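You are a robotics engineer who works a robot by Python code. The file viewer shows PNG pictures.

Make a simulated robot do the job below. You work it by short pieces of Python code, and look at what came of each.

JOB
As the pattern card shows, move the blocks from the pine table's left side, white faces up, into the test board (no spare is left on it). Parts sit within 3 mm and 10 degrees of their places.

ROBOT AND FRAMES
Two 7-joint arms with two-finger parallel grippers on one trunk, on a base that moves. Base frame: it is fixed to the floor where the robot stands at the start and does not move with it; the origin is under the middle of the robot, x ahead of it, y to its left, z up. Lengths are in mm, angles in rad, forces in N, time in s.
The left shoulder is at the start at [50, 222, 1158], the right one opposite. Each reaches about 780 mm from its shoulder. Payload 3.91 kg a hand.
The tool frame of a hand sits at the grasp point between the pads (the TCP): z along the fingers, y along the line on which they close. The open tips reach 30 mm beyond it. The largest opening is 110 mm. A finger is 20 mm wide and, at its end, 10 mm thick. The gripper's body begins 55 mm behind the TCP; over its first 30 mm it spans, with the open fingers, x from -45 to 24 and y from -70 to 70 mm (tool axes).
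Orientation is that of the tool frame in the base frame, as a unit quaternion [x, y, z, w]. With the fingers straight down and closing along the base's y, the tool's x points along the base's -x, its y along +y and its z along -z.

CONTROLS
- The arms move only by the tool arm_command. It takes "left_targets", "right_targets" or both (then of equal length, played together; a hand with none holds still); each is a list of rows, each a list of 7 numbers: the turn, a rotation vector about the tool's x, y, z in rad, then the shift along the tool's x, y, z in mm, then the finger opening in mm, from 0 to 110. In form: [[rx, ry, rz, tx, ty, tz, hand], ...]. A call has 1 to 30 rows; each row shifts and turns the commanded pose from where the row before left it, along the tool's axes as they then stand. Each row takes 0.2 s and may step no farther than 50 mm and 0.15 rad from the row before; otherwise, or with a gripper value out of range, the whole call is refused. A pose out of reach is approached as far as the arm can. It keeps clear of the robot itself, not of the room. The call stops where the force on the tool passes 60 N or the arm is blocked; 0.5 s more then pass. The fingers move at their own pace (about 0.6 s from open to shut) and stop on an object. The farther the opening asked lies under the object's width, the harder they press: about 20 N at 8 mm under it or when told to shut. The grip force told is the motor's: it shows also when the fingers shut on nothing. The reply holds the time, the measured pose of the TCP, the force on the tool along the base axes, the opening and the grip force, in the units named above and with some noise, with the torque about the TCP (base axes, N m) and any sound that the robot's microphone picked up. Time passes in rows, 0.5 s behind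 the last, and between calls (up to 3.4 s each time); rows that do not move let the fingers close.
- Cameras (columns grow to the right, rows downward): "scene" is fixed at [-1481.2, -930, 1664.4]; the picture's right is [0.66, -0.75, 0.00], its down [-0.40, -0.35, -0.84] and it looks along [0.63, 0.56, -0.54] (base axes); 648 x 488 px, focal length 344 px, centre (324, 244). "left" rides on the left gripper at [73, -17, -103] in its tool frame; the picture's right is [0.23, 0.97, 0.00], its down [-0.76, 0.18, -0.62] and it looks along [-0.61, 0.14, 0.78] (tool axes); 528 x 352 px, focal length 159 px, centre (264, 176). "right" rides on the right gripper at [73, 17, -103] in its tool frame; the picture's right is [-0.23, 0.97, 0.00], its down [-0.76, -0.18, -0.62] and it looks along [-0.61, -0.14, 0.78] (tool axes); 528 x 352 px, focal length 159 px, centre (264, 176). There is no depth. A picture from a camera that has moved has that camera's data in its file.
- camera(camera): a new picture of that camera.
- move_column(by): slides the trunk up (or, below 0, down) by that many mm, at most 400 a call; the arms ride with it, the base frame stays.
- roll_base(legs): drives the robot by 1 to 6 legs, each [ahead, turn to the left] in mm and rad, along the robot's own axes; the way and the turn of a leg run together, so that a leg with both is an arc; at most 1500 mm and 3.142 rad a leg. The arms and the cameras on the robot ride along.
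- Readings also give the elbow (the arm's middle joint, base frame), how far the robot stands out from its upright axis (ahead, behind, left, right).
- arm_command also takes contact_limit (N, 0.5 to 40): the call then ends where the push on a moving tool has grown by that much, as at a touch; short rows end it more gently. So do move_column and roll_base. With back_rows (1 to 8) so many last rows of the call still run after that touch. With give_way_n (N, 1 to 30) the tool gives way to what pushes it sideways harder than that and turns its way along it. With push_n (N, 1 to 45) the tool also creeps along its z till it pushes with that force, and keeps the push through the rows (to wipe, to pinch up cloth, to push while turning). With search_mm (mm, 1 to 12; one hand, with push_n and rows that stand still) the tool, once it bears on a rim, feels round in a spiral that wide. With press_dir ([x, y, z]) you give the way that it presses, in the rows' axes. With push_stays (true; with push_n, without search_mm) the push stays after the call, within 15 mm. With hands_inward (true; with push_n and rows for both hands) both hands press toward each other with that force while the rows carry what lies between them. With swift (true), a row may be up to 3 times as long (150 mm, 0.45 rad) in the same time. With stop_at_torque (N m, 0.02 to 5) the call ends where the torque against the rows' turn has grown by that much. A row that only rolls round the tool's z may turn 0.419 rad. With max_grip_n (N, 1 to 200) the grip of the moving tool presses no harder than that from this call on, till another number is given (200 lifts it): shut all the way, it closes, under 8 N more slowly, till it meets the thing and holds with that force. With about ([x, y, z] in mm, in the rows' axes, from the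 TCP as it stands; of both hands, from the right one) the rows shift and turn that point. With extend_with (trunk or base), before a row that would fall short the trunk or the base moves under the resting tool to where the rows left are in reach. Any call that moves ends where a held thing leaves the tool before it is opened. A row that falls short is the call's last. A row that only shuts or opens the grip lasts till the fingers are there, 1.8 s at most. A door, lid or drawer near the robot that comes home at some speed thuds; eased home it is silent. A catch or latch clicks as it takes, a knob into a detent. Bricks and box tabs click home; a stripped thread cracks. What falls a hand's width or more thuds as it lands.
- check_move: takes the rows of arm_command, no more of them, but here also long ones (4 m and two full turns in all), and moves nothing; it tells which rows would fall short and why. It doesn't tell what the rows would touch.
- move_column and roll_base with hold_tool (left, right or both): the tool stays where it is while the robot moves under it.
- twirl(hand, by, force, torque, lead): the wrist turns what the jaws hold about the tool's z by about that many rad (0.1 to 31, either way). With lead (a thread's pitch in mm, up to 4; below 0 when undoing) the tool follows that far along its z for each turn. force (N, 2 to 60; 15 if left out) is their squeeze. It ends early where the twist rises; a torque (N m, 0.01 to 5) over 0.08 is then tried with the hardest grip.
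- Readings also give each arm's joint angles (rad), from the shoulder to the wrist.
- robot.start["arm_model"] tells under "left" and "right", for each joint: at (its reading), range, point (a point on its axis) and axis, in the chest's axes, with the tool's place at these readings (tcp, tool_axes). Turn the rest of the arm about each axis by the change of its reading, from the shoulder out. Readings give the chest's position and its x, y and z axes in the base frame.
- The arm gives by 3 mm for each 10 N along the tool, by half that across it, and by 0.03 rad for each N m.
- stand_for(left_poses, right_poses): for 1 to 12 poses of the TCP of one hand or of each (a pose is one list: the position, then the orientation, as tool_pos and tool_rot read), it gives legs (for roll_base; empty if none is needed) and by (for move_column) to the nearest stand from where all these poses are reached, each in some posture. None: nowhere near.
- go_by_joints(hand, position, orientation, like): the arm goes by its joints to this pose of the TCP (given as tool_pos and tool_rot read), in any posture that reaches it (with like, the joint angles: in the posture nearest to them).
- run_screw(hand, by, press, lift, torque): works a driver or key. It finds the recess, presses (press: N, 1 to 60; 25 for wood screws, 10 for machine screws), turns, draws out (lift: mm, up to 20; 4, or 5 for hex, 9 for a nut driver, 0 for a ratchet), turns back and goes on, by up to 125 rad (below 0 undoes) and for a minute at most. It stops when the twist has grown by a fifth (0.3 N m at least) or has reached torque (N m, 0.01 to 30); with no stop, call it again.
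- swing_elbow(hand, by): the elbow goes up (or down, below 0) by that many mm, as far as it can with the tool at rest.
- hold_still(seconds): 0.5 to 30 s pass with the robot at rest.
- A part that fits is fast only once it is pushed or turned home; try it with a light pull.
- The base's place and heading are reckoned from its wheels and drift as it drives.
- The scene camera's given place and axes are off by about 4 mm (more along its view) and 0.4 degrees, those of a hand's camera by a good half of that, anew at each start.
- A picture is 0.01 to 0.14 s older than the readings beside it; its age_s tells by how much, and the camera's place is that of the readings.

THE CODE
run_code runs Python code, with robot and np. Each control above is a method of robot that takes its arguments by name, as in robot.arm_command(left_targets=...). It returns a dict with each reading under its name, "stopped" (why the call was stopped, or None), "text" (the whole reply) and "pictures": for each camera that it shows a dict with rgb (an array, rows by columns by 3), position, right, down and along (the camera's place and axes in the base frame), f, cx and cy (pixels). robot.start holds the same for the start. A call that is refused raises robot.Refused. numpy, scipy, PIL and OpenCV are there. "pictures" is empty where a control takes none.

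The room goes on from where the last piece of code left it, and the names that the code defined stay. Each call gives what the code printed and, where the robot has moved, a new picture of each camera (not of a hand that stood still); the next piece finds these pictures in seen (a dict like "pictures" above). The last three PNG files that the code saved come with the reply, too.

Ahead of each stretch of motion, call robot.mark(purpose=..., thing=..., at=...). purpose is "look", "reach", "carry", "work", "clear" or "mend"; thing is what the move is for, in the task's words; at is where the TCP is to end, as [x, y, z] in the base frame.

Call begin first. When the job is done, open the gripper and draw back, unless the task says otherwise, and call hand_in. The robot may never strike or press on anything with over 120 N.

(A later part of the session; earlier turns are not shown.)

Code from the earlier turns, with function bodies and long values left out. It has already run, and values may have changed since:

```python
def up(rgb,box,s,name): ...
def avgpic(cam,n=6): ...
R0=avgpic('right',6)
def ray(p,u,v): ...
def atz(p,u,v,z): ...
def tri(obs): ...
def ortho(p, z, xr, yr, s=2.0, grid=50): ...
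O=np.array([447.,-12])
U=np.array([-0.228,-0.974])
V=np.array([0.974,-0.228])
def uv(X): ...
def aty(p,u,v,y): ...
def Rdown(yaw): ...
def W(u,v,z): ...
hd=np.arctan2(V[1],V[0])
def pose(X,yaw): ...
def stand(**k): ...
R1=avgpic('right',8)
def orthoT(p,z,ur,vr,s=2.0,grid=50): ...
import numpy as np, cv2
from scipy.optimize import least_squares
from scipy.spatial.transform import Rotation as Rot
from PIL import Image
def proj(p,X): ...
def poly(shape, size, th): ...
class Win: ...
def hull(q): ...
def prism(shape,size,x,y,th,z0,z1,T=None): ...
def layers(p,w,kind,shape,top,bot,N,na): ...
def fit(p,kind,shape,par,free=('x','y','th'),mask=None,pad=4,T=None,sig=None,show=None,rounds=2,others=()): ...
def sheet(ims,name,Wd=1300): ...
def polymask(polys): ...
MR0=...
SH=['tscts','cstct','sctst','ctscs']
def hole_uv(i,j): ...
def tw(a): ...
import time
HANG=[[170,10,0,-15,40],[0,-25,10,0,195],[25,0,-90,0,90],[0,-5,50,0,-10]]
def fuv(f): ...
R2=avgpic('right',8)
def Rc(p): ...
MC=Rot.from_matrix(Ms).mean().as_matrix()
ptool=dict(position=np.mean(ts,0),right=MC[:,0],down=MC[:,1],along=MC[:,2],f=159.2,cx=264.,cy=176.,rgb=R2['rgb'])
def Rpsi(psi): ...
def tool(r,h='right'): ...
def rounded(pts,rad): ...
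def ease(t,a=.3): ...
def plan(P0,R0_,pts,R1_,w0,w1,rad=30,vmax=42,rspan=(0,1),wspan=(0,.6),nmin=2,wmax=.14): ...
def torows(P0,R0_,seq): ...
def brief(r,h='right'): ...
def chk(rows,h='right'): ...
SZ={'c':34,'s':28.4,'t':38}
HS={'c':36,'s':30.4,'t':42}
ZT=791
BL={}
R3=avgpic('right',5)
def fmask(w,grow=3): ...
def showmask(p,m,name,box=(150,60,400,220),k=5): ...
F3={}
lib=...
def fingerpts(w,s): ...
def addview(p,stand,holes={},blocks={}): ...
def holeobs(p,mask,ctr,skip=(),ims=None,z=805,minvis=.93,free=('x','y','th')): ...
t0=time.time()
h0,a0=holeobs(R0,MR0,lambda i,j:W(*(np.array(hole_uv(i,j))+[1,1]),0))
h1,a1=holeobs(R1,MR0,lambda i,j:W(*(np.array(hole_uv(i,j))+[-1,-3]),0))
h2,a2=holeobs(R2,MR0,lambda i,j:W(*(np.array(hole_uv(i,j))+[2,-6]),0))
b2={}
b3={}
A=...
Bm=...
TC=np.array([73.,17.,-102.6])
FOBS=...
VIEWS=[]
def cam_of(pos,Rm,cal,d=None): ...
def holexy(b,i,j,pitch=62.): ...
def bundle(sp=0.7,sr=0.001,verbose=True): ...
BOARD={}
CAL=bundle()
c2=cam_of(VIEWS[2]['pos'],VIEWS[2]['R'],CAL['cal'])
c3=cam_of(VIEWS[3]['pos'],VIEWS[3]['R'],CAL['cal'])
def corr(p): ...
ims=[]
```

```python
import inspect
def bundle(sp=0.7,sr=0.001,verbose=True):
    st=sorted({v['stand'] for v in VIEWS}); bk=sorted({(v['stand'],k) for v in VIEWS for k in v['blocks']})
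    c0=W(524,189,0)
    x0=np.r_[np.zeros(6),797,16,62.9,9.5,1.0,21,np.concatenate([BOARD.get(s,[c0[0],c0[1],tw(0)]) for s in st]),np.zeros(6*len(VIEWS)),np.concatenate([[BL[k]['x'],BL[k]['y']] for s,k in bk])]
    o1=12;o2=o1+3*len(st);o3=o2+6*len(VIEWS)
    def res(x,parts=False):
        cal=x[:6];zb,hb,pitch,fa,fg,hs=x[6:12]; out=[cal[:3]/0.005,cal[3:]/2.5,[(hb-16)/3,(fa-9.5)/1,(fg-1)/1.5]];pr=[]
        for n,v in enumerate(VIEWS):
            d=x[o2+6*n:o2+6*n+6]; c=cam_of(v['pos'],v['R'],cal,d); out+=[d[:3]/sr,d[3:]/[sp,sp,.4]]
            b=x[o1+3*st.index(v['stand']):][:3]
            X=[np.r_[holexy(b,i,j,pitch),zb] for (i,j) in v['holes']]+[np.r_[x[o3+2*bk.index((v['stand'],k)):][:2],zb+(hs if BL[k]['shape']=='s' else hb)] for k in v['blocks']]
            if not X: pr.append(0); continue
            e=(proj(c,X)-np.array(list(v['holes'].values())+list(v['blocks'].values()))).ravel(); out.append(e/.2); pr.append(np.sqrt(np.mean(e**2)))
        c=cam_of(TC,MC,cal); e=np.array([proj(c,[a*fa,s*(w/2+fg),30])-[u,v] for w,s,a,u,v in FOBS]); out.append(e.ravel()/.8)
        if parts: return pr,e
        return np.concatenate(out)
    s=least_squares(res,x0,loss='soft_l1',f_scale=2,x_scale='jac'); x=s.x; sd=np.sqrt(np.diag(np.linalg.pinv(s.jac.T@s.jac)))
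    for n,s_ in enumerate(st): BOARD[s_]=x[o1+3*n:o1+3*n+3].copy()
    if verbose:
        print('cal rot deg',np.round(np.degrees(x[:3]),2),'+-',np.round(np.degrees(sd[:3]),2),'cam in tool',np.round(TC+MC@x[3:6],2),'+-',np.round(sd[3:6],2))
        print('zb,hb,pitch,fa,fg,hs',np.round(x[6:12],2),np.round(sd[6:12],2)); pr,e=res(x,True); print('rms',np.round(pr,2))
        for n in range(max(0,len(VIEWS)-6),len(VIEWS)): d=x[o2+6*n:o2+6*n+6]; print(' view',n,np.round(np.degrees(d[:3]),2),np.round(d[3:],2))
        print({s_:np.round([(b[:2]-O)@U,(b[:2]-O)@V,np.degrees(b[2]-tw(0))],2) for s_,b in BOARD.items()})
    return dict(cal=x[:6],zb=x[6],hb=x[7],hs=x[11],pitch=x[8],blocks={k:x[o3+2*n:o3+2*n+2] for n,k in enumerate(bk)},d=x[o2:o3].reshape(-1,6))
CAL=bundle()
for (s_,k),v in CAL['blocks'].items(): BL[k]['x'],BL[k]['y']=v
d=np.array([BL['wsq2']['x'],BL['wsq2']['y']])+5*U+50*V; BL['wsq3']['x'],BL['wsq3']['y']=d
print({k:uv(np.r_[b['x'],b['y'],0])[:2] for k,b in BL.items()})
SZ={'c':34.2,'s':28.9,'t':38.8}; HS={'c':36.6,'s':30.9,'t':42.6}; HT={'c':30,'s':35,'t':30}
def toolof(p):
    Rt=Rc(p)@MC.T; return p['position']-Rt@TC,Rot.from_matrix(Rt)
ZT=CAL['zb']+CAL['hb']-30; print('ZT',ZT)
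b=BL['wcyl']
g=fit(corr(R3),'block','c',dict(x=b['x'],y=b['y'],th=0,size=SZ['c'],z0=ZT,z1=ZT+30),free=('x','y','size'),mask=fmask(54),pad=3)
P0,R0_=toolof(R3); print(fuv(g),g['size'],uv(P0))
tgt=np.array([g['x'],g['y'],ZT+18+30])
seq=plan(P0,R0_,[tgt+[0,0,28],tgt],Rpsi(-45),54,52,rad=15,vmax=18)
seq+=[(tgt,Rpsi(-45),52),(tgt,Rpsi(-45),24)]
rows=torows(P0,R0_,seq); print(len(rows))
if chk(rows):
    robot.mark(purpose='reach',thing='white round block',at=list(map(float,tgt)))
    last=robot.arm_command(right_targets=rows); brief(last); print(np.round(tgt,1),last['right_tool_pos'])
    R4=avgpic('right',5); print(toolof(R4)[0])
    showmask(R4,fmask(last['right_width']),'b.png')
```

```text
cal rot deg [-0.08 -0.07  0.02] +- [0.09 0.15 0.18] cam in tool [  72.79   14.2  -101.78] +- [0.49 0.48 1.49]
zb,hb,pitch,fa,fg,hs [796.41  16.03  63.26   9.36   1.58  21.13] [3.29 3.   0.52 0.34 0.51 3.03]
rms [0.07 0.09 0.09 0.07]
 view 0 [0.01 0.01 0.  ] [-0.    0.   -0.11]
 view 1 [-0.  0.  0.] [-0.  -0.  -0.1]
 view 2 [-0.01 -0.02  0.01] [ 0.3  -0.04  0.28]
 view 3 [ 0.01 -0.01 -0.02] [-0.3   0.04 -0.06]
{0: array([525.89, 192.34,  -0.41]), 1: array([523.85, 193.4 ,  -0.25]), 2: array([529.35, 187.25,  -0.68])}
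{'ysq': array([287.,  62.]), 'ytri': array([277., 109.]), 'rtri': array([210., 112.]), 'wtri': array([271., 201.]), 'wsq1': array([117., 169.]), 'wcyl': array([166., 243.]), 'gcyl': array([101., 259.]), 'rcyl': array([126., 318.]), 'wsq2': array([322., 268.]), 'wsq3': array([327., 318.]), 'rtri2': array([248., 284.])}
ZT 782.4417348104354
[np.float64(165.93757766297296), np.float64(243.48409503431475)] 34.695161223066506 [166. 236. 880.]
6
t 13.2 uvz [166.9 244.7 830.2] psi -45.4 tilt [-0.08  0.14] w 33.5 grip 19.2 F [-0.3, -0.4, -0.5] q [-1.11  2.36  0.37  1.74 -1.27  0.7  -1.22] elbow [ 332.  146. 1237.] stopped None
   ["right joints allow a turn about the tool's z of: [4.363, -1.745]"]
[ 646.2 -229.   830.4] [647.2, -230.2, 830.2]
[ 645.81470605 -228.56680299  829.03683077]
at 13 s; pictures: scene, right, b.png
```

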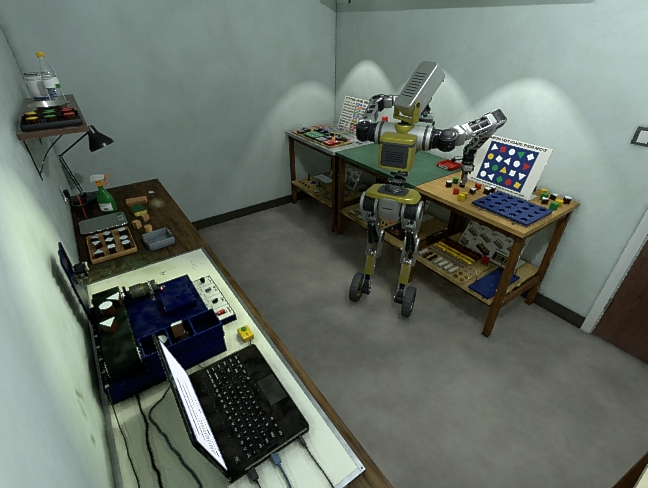

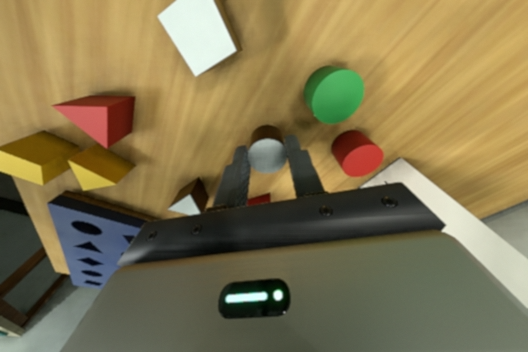

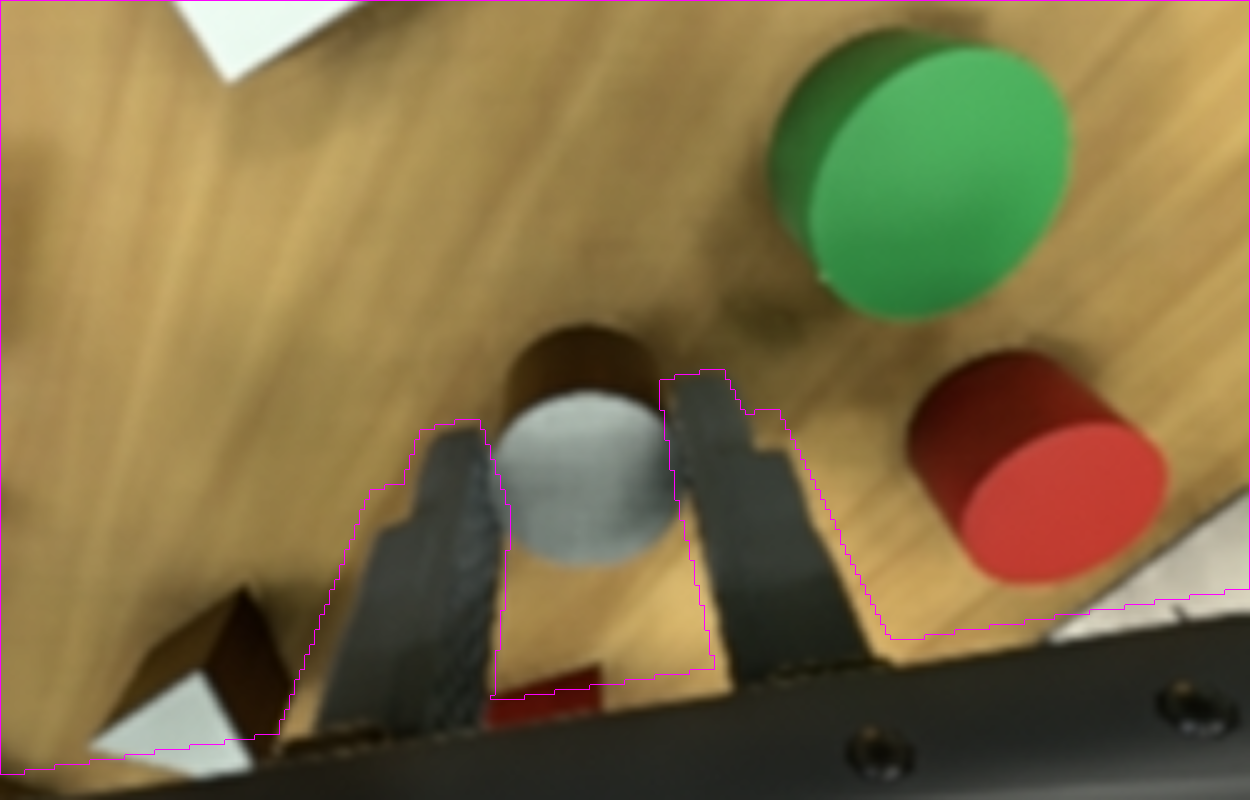

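```python
FOFF={-1:2.0,1:5.0}
def blockobs(p,w,skip=(),ims=None,minvis=.9):
    c=corr(p); m=fmask(w); out={}
    hulls={k:hull(proj(c,np.r_[prism(b['shape'],SZ[b['shape']],b['x'],b['y'],b['th'],ZT,ZT+HT[b['shape']])[:2]].reshape(-1,3))) for k,b in BL.items() if not b.get('gone') and (np.array([b['x'],b['y'],ZT])-c['position'])@c['along']>50}
    for k,b in BL.items():
        if k in skip or k not in hulls: continue
        s=b['shape']; q=proj(c,[b['x'],b['y'],ZT+HT[s]])
        if not(4<q[0]<524 and 4<q[1]<348) or not m[int(q[1]),int(q[0])]: continue
        f=fit(c,'block',s,dict(x=b['x'],y=b['y'],th=b['th'],size=SZ[s],z0=ZT,z1=ZT+HT[s]),mask=m,pad=3,show=ims,others=[h for kk,h in hulls.items() if kk!=k])
        if f and f['inside'] and f['vis']>minvis and f['rms']<9: out[k]=(proj(c,[f['x'],f['y'],ZT+HT[s]]),f)
    return out
def inhand(p,w,s,guess,zbot,ims=None,free=('x','y','th')):
    # guess: (dx,dy,dth) of the block in the level hand frame; zbot: bottom below the TCP
    c=corr(p); P,R_=toolof(p)
    Hm=R_.as_matrix()@np.diag([-1,1,-1.])
    f=fit(c,'block',s,dict(x=guess[0],y=guess[1],th=guess[2],size=SZ[s],z0=-zbot,z1=-zbot+HT[s]),free=free,mask=fmask(w),pad=3,T=(Hm,P),show=ims)
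    return f
def hpose(i,j,st): 
    b=BOARD[st]; return holexy(b,i,j,CAL['pitch']), b[2]+np.radians(HANG[i][j])
ims=[]
P4,R4_=toolof(R4); zbot=P4[2]-ZT
for fr in (('x','y'),('x','y','size'),('x','y','z0')):
    f=inhand(R4,33.5,'c',(0,0,0),zbot,ims,free=fr); print(zbot,{k:round(float(f[k]),2) for k in('x','y','size','z0','rms','vis')})
f=inhand(R4,33.5,'c',(0,0,0),zbot); HELD=dict(k='wcyl',s='c',x=f['x'],y=f['y'],th=0,zbot=zbot)
bo=blockobs(R4,33.5,skip=('wcyl',),ims=ims); print({k:np.round([v[1]['x']-BL[k]['x'],v[1]['y']-BL[k]['y'],v[1]['rms']],2) for k,v in bo.items()})
addview(R4,2,{},{k:v[0] for k,v in bo.items()})
sheet(ims,'a.png')
BL['wcyl']['gone']=True
STAND=2
def Hrot(psi): a=hd+np.radians(psi); return np.array([[np.cos(a),-np.sin(a)],[np.sin(a),np.cos(a)]])
xy,_=hpose(3,0,STAND); psi=-45
ZB=CAL['zb']
tgt=np.r_[xy-Hrot(psi)@[HELD['x'],HELD['y']],ZB+8+zbot]
zc=ZT+35+15+zbot
seq=plan(P4,R4_,[np.r_[P4[:2],zc+8],np.r_[tgt[:2],zc+8],tgt],Rpsi(psi),24,24,rad=28,vmax=40)
rows=torows(P4,R4_,seq); print(len(rows),[uv(s[0]) for s in seq])
if chk(rows):
    robot.mark(purpose='carry',thing='white round block',at=list(map(float,tgt-[0,0,22])))
    last=robot.arm_command(right_targets=rows); brief(last); print(np.round(tgt,1),last['right_tool_pos'])
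    R5=avgpic('right',5); print(toolof(R5)[0])
```

```text
46.595095955222064 {'x': -0.17, 'y': 0.16, 'size': 34.2, 'z0': -46.6, 'rms': 5.03, 'vis': 0.89}
46.595095955222064 {'x': -0.3, 'y': 0.18, 'size': 33.96, 'z0': -46.6, 'rms': 5.01, 'vis': 0.9}
46.595095955222064 {'x': -0.15, 'y': 0.14, 'size': 34.2, 'z0': -48.65, 'rms': 4.78, 'vis': 0.89}
{'ytri': array([0.64, 1.36, 7.47]), 'rtri': array([0.88, 1.05, 6.91]), 'gcyl': array([0.16, 0.14, 4.21]), 'rcyl': array([-0.15,  0.3 ,  4.05])}
13 [array([166., 243., 834.]), array([166., 243., 849.]), array([168., 242., 873.]), array([193., 226., 887.]), array([225., 205., 887.]), array([258., 185., 887.]), array([291., 164., 887.]), array([324., 143., 887.]), array([356., 123., 887.]), array([386., 104., 886.]), array([401.,  95., 871.]), array([402.,  94., 856.]), array([402.,  94., 851.])]
t 16.4 uvz [402.9  96.8 855.1] psi -44.8 tilt [ 0.47 -0.01] w 33.5 grip 18.3 F [-2.8, -0.6, 6.5] q [ 0.02  2.16 -1.08  2.23 -1.6   0.42 -1.52] elbow [ 474.    5. 1309.] stopped None
   ["right joints allow a turn about the tool's z of: [4.538, -1.396]"]
[ 446.8 -424.6  851. ] [449.4, -426.2, 855.1]
[ 447.48155208 -425.40638198  852.73657744]
at 16 s; pictures: scene, right
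```

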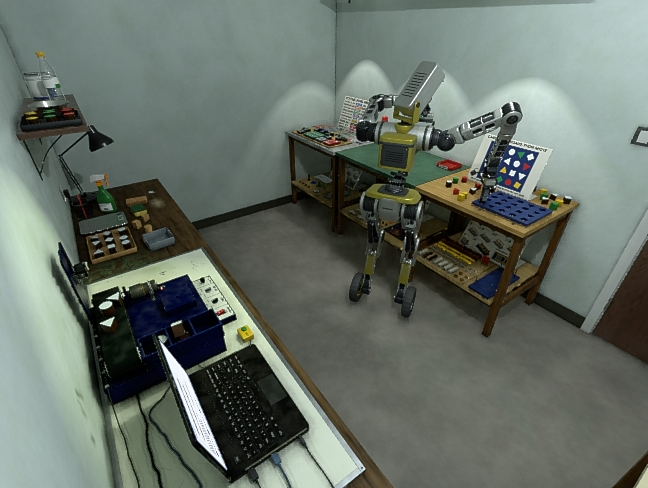

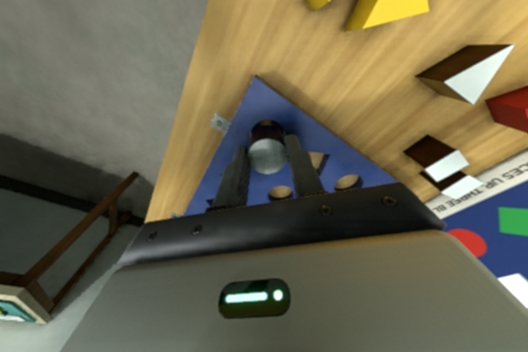

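```python
showmask(R5,fmask(33.5),'b.png',box=(170,60,420,220))
ims=[]
c5=corr(R5)
def fromview(vi,i,j,z):
    v=VIEWS[vi]; c=cam_of(v['pos'],v['R'],CAL['cal']); return atz(c,*v['holes'][i,j],z)
for z in (802,806,810):
    for (i,j) in ((2,1),(1,0),(2,0),(3,1)):
        X=fromview(2,i,j,z); s=SH[i][j]
        f=fit(c5,'hole',s,dict(x=X[0],y=X[1],th=tw(HANG[i][j]),size=HS[s]*.985,z0=z-14,z1=z),free=('x','y','th'),mask=fmask(33.5),pad=3,show=ims)
        if f: print(z,i,j,np.round(fuv(f),1),np.round([f['x']-X[0],f['y']-X[1],f['rms'],f['vis']],2))
sheet(ims,'a.png')
```

```text
802 2 1 [462.8 154.3] [-0.14  0.03  7.19  0.51]
802 1 0 [401.7 217.6] [-0.18 -0.18  7.81  0.51]
802 2 0 [400.3 155.7] [0.55 0.17 2.99 0.38]
802 3 1 [460.6  94.4] [2.14 0.99 4.56 0.17]
806 2 1 [460.3 151.6] [-1.85  1.04  7.52  0.5 ]
806 1 0 [400.6 213.3] [-2.9   0.29  7.94  0.5 ]
806 2 0 [399.2 152.9] [-1.44  0.46  2.88  0.37]
806 3 1 [460.6  93.9] [ 1.41 -0.79  4.29  0.16]
810 2 1 [457.7 148.8] [-3.56  2.23  7.89  0.5 ]
810 1 0 [394.4 214.1] [ 0.37  4.54 11.86  0.49]
810 2 0 [398.1 150.1] [-3.43  0.74  2.85  0.35]
810 3 1 [459.8  95.4] [ 2.79 -2.18  4.8   0.21]
at 16 s; pictures: b.png, a.png
```

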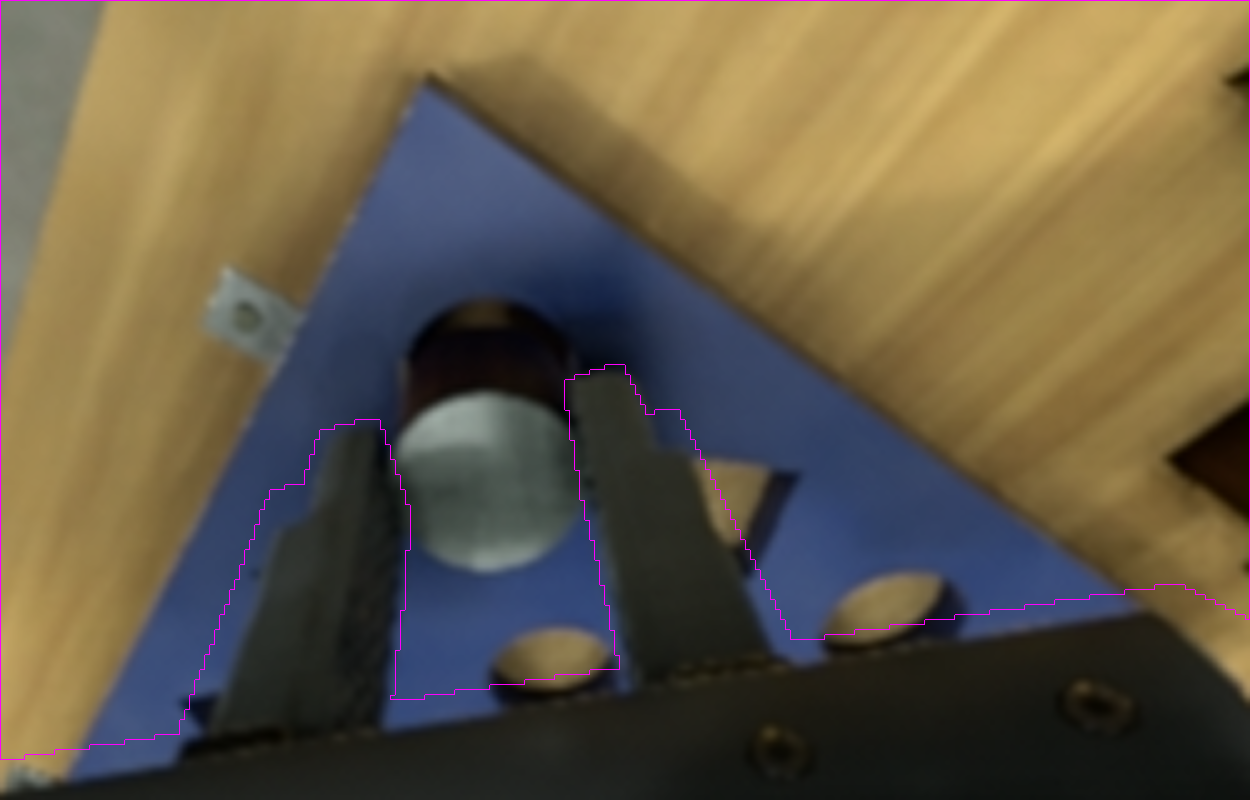

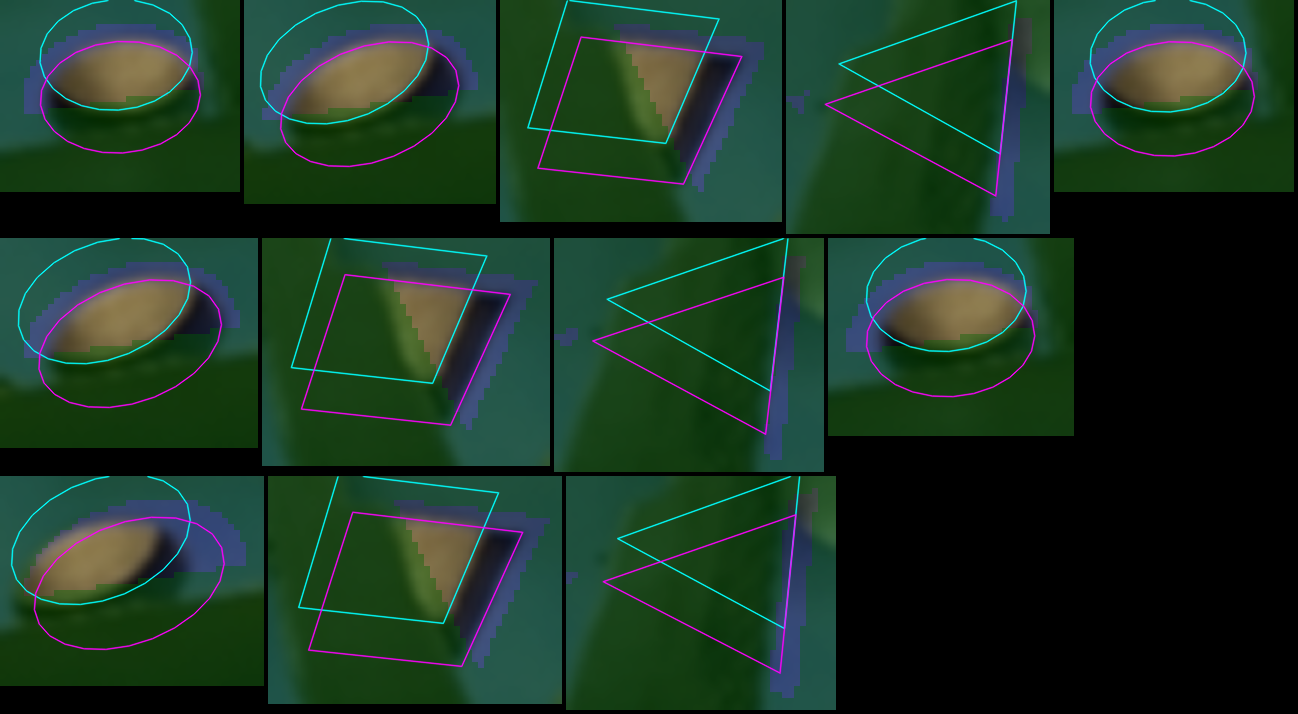

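```python
lib=lib.replace("out=[1-ct,(1-ct)*gx,(1-ct)*gy,cf,cf*gx,cf*gy]; vis","out=[1-ct,(1-ct)*gx,(1-ct)*gy,cf,cf*gx,cf*gy,cf*gx*gx,cf*gy*gy,cf*gx*gy,(1-ct)*gx*gx,(1-ct)*gy*gy,(1-ct)*gx*gy]; vis")
exec(lib)
def fmask(w,grow=3):
    m=np.ones((352,528),np.uint8)
    cv2.fillPoly(m,[np.array([(0,352),(60,350),(118,262),(145,219),(405,180),(431,192),(445,230),(528,310),(528,352)],np.int32)],0)
    for s in (-1,1):
        for Q in fingerpts(w,s):
            Q=Q+[0,FOFF[s],0]
            cv2.fillPoly(m,[np.round(hull(proj(ptool,Q))-.5).astype(np.int32)],0)
    return cv2.erode(m,np.ones((grow,grow),np.uint8))>0
ims=[];h5={}
for (i,j) in ((2,1),(1,0),(2,0)):
    z=803;X=fromview(2,i,j,z); s=SH[i][j]
    f=fit(c5,'hole',s,dict(x=X[0],y=X[1],th=tw(HANG[i][j]-.5),size=HS[s]*.985,z0=z-14,z1=z),free=('x','y','z0'),mask=fmask(33.5),pad=3,show=ims)
    print(z,i,j,np.round(fuv(f),1),np.round([f['x']-X[0],f['y']-X[1],f['z0'],f['rms'],f['vis']],2)); h5[i,j]=proj(c5,[f['x'],f['y'],z])
sheet(ims,'a.png')
addview(R5,2,h5,{})
src=None
def bundle(sp=0.7,sr=0.001,verbose=True):
    st=sorted({v['stand'] for v in VIEWS}); bk=sorted({(v['stand'],k) for v in VIEWS for k in v['blocks']})
    c0=W(524,189,0)
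    x0=np.r_[np.zeros(6),803,10,62.4,9.5,1.0,15,np.concatenate([BOARD.get(s,[c0[0],c0[1],tw(0)]) for s in st]),np.zeros(6*len(VIEWS)),np.concatenate([[BL[k]['x'],BL[k]['y']] for s,k in bk])]
    o1=12;o2=o1+3*len(st);o3=o2+6*len(VIEWS)
    def res(x,parts=False):
        cal=x[:6];zb,hb,pitch,fa,fg,hs=x[6:12]; out=[cal[:3]/0.005,cal[3:]/2.5,[(hb-10)/30,(fa-9.5)/1,(fg-1)/1.5]];pr=[]
        for n,v in enumerate(VIEWS):
            d=x[o2+6*n:o2+6*n+6]; c=cam_of(v['pos'],v['R'],cal,d); out+=[d[:3]/sr,d[3:]/[sp,sp,.4]]
            b=x[o1+3*st.index(v['stand']):][:3]
            X=[np.r_[holexy(b,i,j,pitch),zb] for (i,j) in v['holes']]+[np.r_[x[o3+2*bk.index((v['stand'],k)):][:2],zb+(hs if BL[k]['shape']=='s' else hb)] for k in v['blocks']]
            if not X: pr.append(0); continue
            e=(proj(c,X)-np.array(list(v['holes'].values())+list(v['blocks'].values()))).ravel(); out.append(e/.2); pr.append(np.sqrt(np.mean(e**2)))
        c=cam_of(TC,MC,cal); e=np.array([proj(c,[a*fa,s*(w/2+fg),30])-[u,v] for w,s,a,u,v in FOBS]); out.append(e.ravel()/.8)
        if parts: return pr,e
        return np.concatenate(out)
    s=least_squares(res,x0,loss='soft_l1',f_scale=2,x_scale='jac'); x=s.x; sd=np.sqrt(np.diag(np.linalg.pinv(s.jac.T@s.jac)))
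    for n,s_ in enumerate(st): BOARD[s_]=x[o1+3*n:o1+3*n+3].copy()
    if verbose:
        print('cal rot deg',np.round(np.degrees(x[:3]),2),'+-',np.round(np.degrees(sd[:3]),2),'cam in tool',np.round(TC+MC@x[3:6],2),'+-',np.round(sd[3:6],2))
        print('zb,hb,pitch,fa,fg,hs',np.round(x[6:12],2),np.round(sd[6:12],2)); pr,e=res(x,True); print('rms',np.round(pr,2))
        for n in range(max(0,len(VIEWS)-6),len(VIEWS)): d=x[o2+6*n:o2+6*n+6]; print(' view',n,np.round(np.degrees(d[:3]),2),np.round(d[3:],2))
        print({s_:np.round([(b[:2]-O)@U,(b[:2]-O)@V,np.degrees(b[2]-tw(0))],2) for s_,b in BOARD.items()})
    return dict(cal=x[:6],zb=x[6],hb=x[7],hs=x[11],pitch=x[8],blocks={k:x[o3+2*n:o3+2*n+2] for n,k in enumerate(bk)},d=x[o2:o3].reshape(-1,6))
CAL=bundle()
ims=[]
f=inhand(R5,33.5,'c',(0,0,0),zbot,ims); print({k:round(float(f[k]),2) for k in('x','y','size','z0','rms','vis')})
P5,R5_=toolof(R5); Hm=R5_.as_matrix()@np.diag([-1,1,-1.])
bot=P5+Hm@[f['x'],f['y'],-zbot]; xy,_=hpose(3,0,2)
print('block bottom',bot,'hole',xy,'need (hand frame)',Hm.T[:2,:2]@(xy-bot[:2]))
def overlay(p,items,name,box=(215,95,325,195),k=10,gain=1.6):
    c=corr(p); x0,y0,x1,y1=box; im=cv2.resize(np.clip(255*(np.clip(p['rgb'][y0:y1,x0:x1],0,255)/255)**(1/gain),0,255).astype(np.uint8),None,fx=k,fy=k,interpolation=cv2.INTER_CUBIC)
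    for Q,col in items: cv2.polylines(im,[np.round(((proj(c,Q)-[x0,y0])*k-.5)*16).astype(np.int32)],True,col,1,cv2.LINE_AA,4)
    if name: Image.fromarray(im).save(name)
    return im
def holeprism(i,j,b=None):
    b=BOARD[STAND] if b is None else b; xy=holexy(b,i,j,CAL['pitch']); s=SH[i][j]
    return prism(s,HS[s],xy[0],xy[1],b[2]+np.radians(HANG[i][j]),CAL['zb']-14,CAL['zb'])
HS={'c':36.2,'s':30.6,'t':42.2}
tp,bt,_,_=prism('c',34.2,f['x'],f['y'],0,-zbot,-zbot+30,(Hm,P5))
_=overlay(R5,[(holeprism(i,j)[0],(0,255,0)) for i,j in((3,0),(2,0),(2,1),(3,1))]+[(tp,(255,0,255)),(bt,(0,255,255))],'b.png',box=(225,105,335,205))
```

```text
803 2 1 [461.9 154.9] [  0.73   0.33 788.02   4.34   0.57]
803 1 0 [400.6 217.2] [ -0.04   0.55 788.39   3.04   0.6 ]
803 2 0 [399.9 155.1] [  0.11   0.37 788.87   2.5    0.38]
cal rot deg [-0.06 -0.07  0.01] +- [0.09 0.12 0.14] cam in tool [  72.65   14.16 -101.66] +- [0.42 0.47 1.29]
zb,hb,pitch,fa,fg,hs [801.56  10.28  62.39   9.34   1.53  15.43] [1.83 1.54 0.25 0.33 0.47 1.58]
rms [0.07 0.09 0.09 0.06 0.06 0.1 ]
 view 0 [0.01 0.01 0.  ] [ 0.   0.  -0.1]
 view 1 [-0.  0. -0.] [ 0.   -0.   -0.09]
 view 2 [-0.01 -0.02  0.01] [ 0.35 -0.02  0.23]
 view 3 [ 0.02 -0.02 -0.05] [-0.11  0.22 -0.27]
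 view 4 [-0.01  0.02  0.05] [-0.07 -0.06  0.21]
 view 5 [ 0.    0.   -0.01] [-0.16 -0.14  0.02]
{0: array([523.85, 187.69,  -0.4 ]), 1: array([522.61, 189.85,  -0.24]), 2: array([525.87, 185.78,  -0.67])}
{'x': -0.01, 'y': -0.63, 'size': 34.2, 'z0': -46.6, 'rms': 8.77, 'vis': 0.89}
block bottom [ 446.87546099 -426.03534437  806.14546415] hole [ 447.00535832 -422.6416041 ] need (hand frame) [-2.81012165  1.90710485]
at 16 s; pictures: a.png, b.png
```

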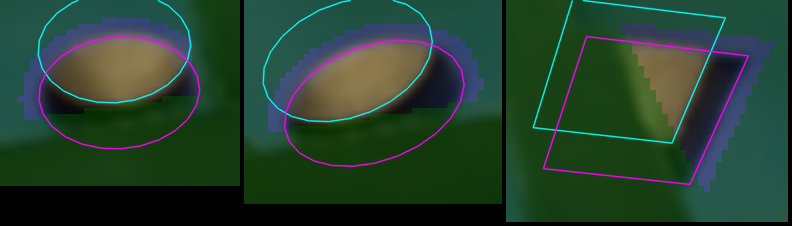

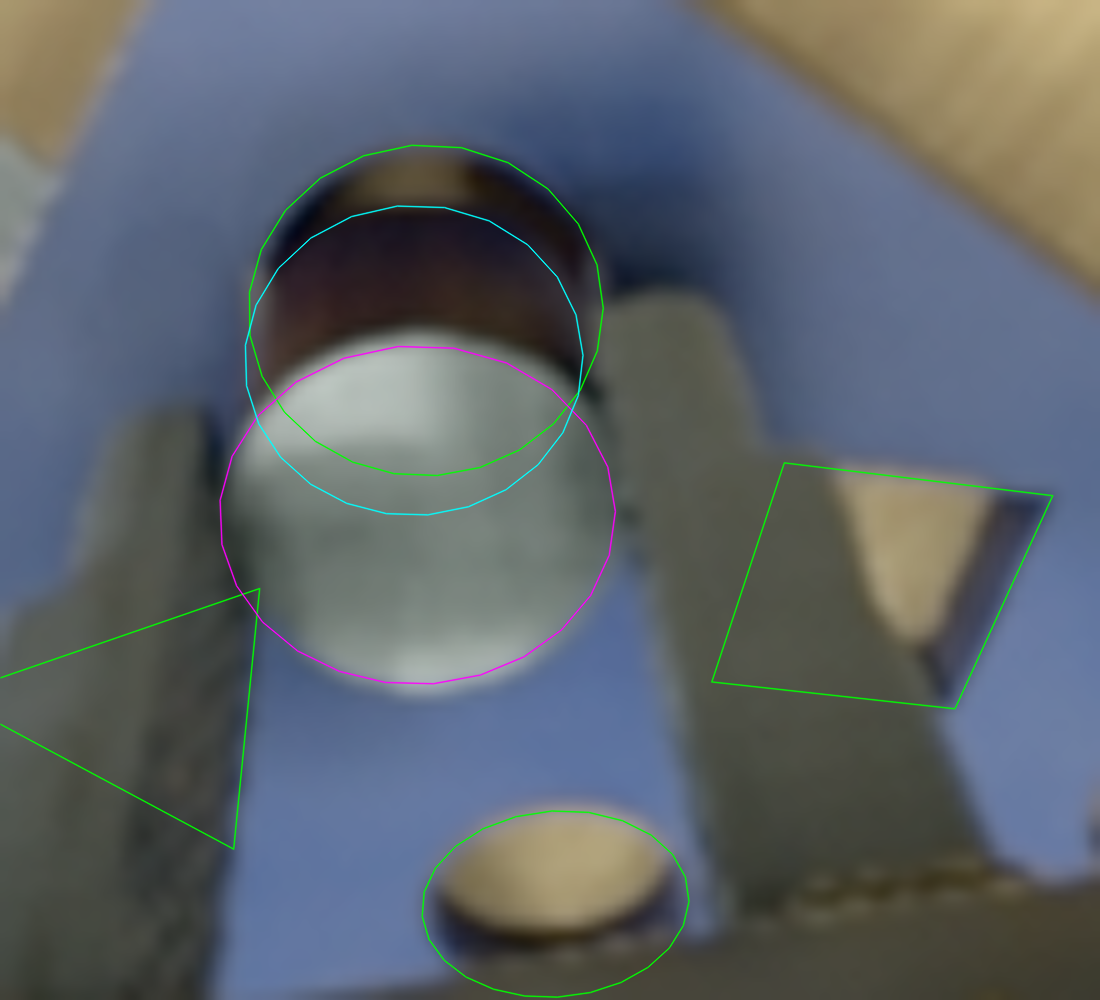

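```python
def bundle(sp=0.5,sr=0.001,verbose=True):
    st=sorted({v['stand'] for v in VIEWS}); bk=sorted({(v['stand'],k) for v in VIEWS for k in v['blocks']})
    c0=W(524,189,0)
    x0=np.r_[np.zeros(6),803,9,62.1,9.5,1.0,14,np.concatenate([BOARD.get(s,[c0[0],c0[1],tw(0)]) for s in st]),np.zeros(6*len(VIEWS)),np.concatenate([[BL[k]['x'],BL[k]['y']] for s,k in bk])]
    o1=12;o2=o1+3*len(st);o3=o2+6*len(VIEWS)
    def res(x,parts=False):
        cal=x[:6];zb,hb,pitch,fa,fg,hs=x[6:12]; out=[cal[:3]/0.005,cal[3:]/2.5,[(hb-8.3)/1.5,(pitch-62)/.15,(fa-9.5)/1,(fg-1)/1.5]];pr=[]
        for n,v in enumerate(VIEWS):
            d=x[o2+6*n:o2+6*n+6]; c=cam_of(v['pos'],v['R'],cal,d); out+=[d[:3]/sr,d[3:]/[sp,sp,.4]]
            b=x[o1+3*st.index(v['stand']):][:3]
            X=[np.r_[holexy(b,i,j,pitch),zb] for (i,j) in v['holes']]+[np.r_[x[o3+2*bk.index((v['stand'],k)):][:2],zb+(hs if BL[k]['shape']=='s' else hb)] for k in v['blocks']]
            if not X: pr.append(0); continue
            e=(proj(c,X)-np.array(list(v['holes'].values())+list(v['blocks'].values()))).ravel(); out.append(e/.2); pr.append(np.sqrt(np.mean(e**2)))
        c=cam_of(TC,MC,cal); e=np.array([proj(c,[a*fa,s*(w/2+fg),30])-[u,v] for w,s,a,u,v in FOBS]); out.append(e.ravel()/.8)
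        if parts: return pr,e
        return np.concatenate(out)
    s=least_squares(res,x0,loss='soft_l1',f_scale=2,x_scale='jac'); x=s.x; sd=np.sqrt(np.diag(np.linalg.pinv(s.jac.T@s.jac)))
    for n,s_ in enumerate(st): BOARD[s_]=x[o1+3*n:o1+3*n+3].copy()
    if verbose:
        print('cal rot deg',np.round(np.degrees(x[:3]),2),'+-',np.round(np.degrees(sd[:3]),2),'cam in tool',np.round(TC+MC@x[3:6],2),'+-',np.round(sd[3:6],2))
        print('zb,hb,pitch,fa,fg,hs',np.round(x[6:12],2),np.round(sd[6:12],2)); pr,e=res(x,True); print('rms',np.round(pr,2))
        for n in range(max(0,len(VIEWS)-4),len(VIEWS)): d=x[o2+6*n:o2+6*n+6]; print(' view',n,np.round(np.degrees(d[:3]),2),np.round(d[3:],2))
        print({s_:np.round([(b[:2]-O)@U,(b[:2]-O)@V,np.degrees(b[2]-tw(0))],2) for s_,b in BOARD.items()})
    return dict(cal=x[:6],zb=x[6],hb=x[7],hs=x[11],pitch=x[8],blocks={k:x[o3+2*n:o3+2*n+2] for n,k in enumerate(bk)},d=x[o2:o3].reshape(-1,6))
CAL=bundle()
ZB=CAL['zb']; ZT=ZB-23.7; HT={'c':23.7+CAL['hb'],'t':23.7+CAL['hb'],'s':23.7+CAL['hs']}; print(ZB,ZT,HT)
zbot=P4[2]-ZT
for p in (R4,R5):
    f=inhand(p,33.5,'c',(0,0,0),zbot); print({k:round(float(f[k]),2) for k in('x','y','size','z0','rms','vis')})
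f=inhand(R4,33.5,'c',(0,0,0),zbot)
bot=P5+Hm@[f['x'],f['y'],-zbot]; xy,_=hpose(3,0,2)
print('block bottom',bot,'hole',xy,'need (hand frame)',Hm.T[:2,:2]@(xy-bot[:2]))
# where the tool would be without the 6.5 N load: commanded pose
cmd=tgt.copy(); print('cmd',cmd,'meas',P5)
HELD=dict(k='wcyl',s='c',x=f['x'],y=f['y'],th=0,zbot=zbot)
goal=np.r_[xy-Hrot(-45)@[f['x'],f['y']],0]; print('goal',goal)
```

```text
cal rot deg [-0.05 -0.08  0.09] +- [0.08 0.11 0.12] cam in tool [  72.71   14.15 -101.76] +- [0.4  0.46 1.15]
zb,hb,pitch,fa,fg,hs [803.13   8.61  62.09   9.35   1.57  13.73] [1.28 0.85 0.12 0.33 0.43 0.92]
rms [0.08 0.09 0.09 0.06 0.06 0.12]
 view 2 [-0.01 -0.03 -0.  ] [ 0.21 -0.05  0.19]
 view 3 [ 0.02 -0.02 -0.05] [-0.11  0.2  -0.28]
 view 4 [-0.01  0.02  0.06] [-0.06 -0.06  0.17]
 view 5 [-0.01 -0.01 -0.01] [-0.03 -0.09  0.23]
{0: array([523.37, 185.96,  -0.48]), 1: array([522.26, 188.55,  -0.32]), 2: array([524.76, 184.73,  -0.74])}
803.1274559388326 779.4274559388325 {'c': np.float64(32.313254180077294), 't': np.float64(32.313254180077294), 's': np.float64(37.434381063520725)}
{'x': 0.18, 'y': 0.04, 'size': 34.2, 'z0': -49.61, 'rms': 4.73, 'vis': 0.9}
{'x': 0.29, 'y': -0.75, 'size': 34.2, 'z0': -49.61, 'rms': 8.8, 'vis': 0.9}
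block bottom [ 447.53355481 -425.86346256  803.12901221] hole [ 446.71262175 -421.93185571] need (hand frame) [-3.76985494  1.38529436]
cmd [ 446.76870785 -424.58793414  851.00725052] meas [ 447.48155208 -425.40638198  852.73657744]
goal [ 446.58818097 -421.80301905    0.        ]
at 16 s; pictures: none, as the robot has not moved
```

```python
Rp=Rpsi(-45)
seq=[(cmd+[0,0,4],Rp,24),(cmd+[-.4,3.1,5],Rp,24)]
rows=torows(cmd,Rp,seq)
robot.mark(purpose='mend',thing='white round block',at=list(map(float,seq[-1][0])))
last=robot.arm_command(right_targets=rows); brief(last)
R6=avgpic('right',5); P6,R6_=toolof(R6); print(P6,seq[-1][0])
def occl(p,hd_):
    P,R_=toolof(p); Hm=R_.as_matrix()@np.diag([-1,1,-1.]); s=hd_['s']
    tp,bt,_,_=prism(s,SZ[s],hd_['x'],hd_['y'],hd_['th'],-hd_['zbot'],-hd_['zbot']+HT[s],(Hm,P)); return tp,bt
FILLED={}
def boardobs(p,w,held=None,ims=None,minvis=.3):
    c=corr(p); m=fmask(w).astype(np.uint8); hs=[]
    if held: hs.append(np.r_[occl(p,held)])
    for (i,j) in FILLED:
        xy,th=hpose(i,j,STAND); s=SH[i][j]; hs.append(np.r_[prism(s,SZ[s]+2,xy[0],xy[1],th,ZB,ZB-14+HT[s])[:2]])
    for k,b in BL.items():
        if not b.get('gone'): hs.append(np.r_[prism(b['shape'],SZ[b['shape']],b['x'],b['y'],b['th'],ZB,ZT+HT[b['shape']])[:2]])
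    mo=np.ones_like(m)
    for Q in hs:
        if ((Q-c['position'])@c['along']).min()>20: cv2.fillPoly(mo,[np.round(hull(proj(c,Q))-.5).astype(np.int32)],0)
    m=(m>0)&(cv2.erode(mo,np.ones((5,5),np.uint8))>0); out={}
    for i in range(4):
        for j in range(5):
            if (i,j) in FILLED: continue
            xy,th=hpose(i,j,STAND); s=SH[i][j]
            tp=prism(s,HS[s],xy[0],xy[1],th,ZB-14,ZB)[0]
            if ((tp-c['position'])@c['along']).min()<40: continue
            q=proj(c,np.r_[tp,(tp+np.roll(tp,1,0))/2]); 
            ok=[(0<=a<528 and 0<=b<352 and m[int(b),int(a)]) for a,b in q]
            if np.mean(ok)<.45: continue
            f=fit(c,'hole',s,dict(x=xy[0],y=xy[1],th=th,size=HS[s],z0=ZB-14,z1=ZB),free=('x','y'),mask=m,pad=3,show=ims)
            if f and f['vis']>minvis and f['rms']<6: out[i,j]=(proj(c,[f['x'],f['y'],ZB]),np.array([f['x'],f['y']])-xy,f['vis'],f['rms'])
    return out
ims=[]; bo=boardobs(R6,33.5,HELD,ims); print({k:np.round(np.r_[v[1],v[2],v[3]],2) for k,v in bo.items()})
f=inhand(R6,33.5,'c',(0,0,0),zbot,ims); print({k:round(float(f[k]),2) for k in('x','y','size','z0','rms','vis')})
tp,bt=occl(R6,HELD); xy,_=hpose(3,0,2); print('need',Hrot(-45).T@(xy-bt.mean(0)[:2]),bt.mean(0))
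_=overlay(R6,[(holeprism(i,j)[0],(0,255,0)) for i,j in((3,0),(2,0),(2,1),(3,1))]+[(tp,(255,0,255)),(bt,(0,255,255))],'b.png',box=(225,105,335,205))
```

```text
t 17.1 uvz [398.8  95.7 859.4] psi -44.8 tilt [ 0.11 -0.03] w 33.5 grip 19.3 F [-0.4, 0.2, -0.4] q [ 0.02  2.17 -1.08  2.24 -1.59  0.43 -1.52] elbow [ 472.    2. 1310.] stopped None
   ["right joints allow a turn about the tool's z of: [4.538, -1.396]"]
[ 448.81847114 -421.32948509  858.65324274] [ 446.36870785 -421.48793414  856.00725052]
{(1, 0): array([ 1.81, -0.77,  0.63,  3.48]), (2, 1): array([ 1.35, -1.26,  0.64,  3.84])}
{'x': 0.26, 'y': -0.71, 'size': 34.2, 'z0': -49.61, 'rms': 8.88, 'vis': 0.9}
need [-0.92514589 -2.05823669] [ 448.9492823  -421.63255187  809.04464274]
at 17 s; pictures: scene, right, b.png
```

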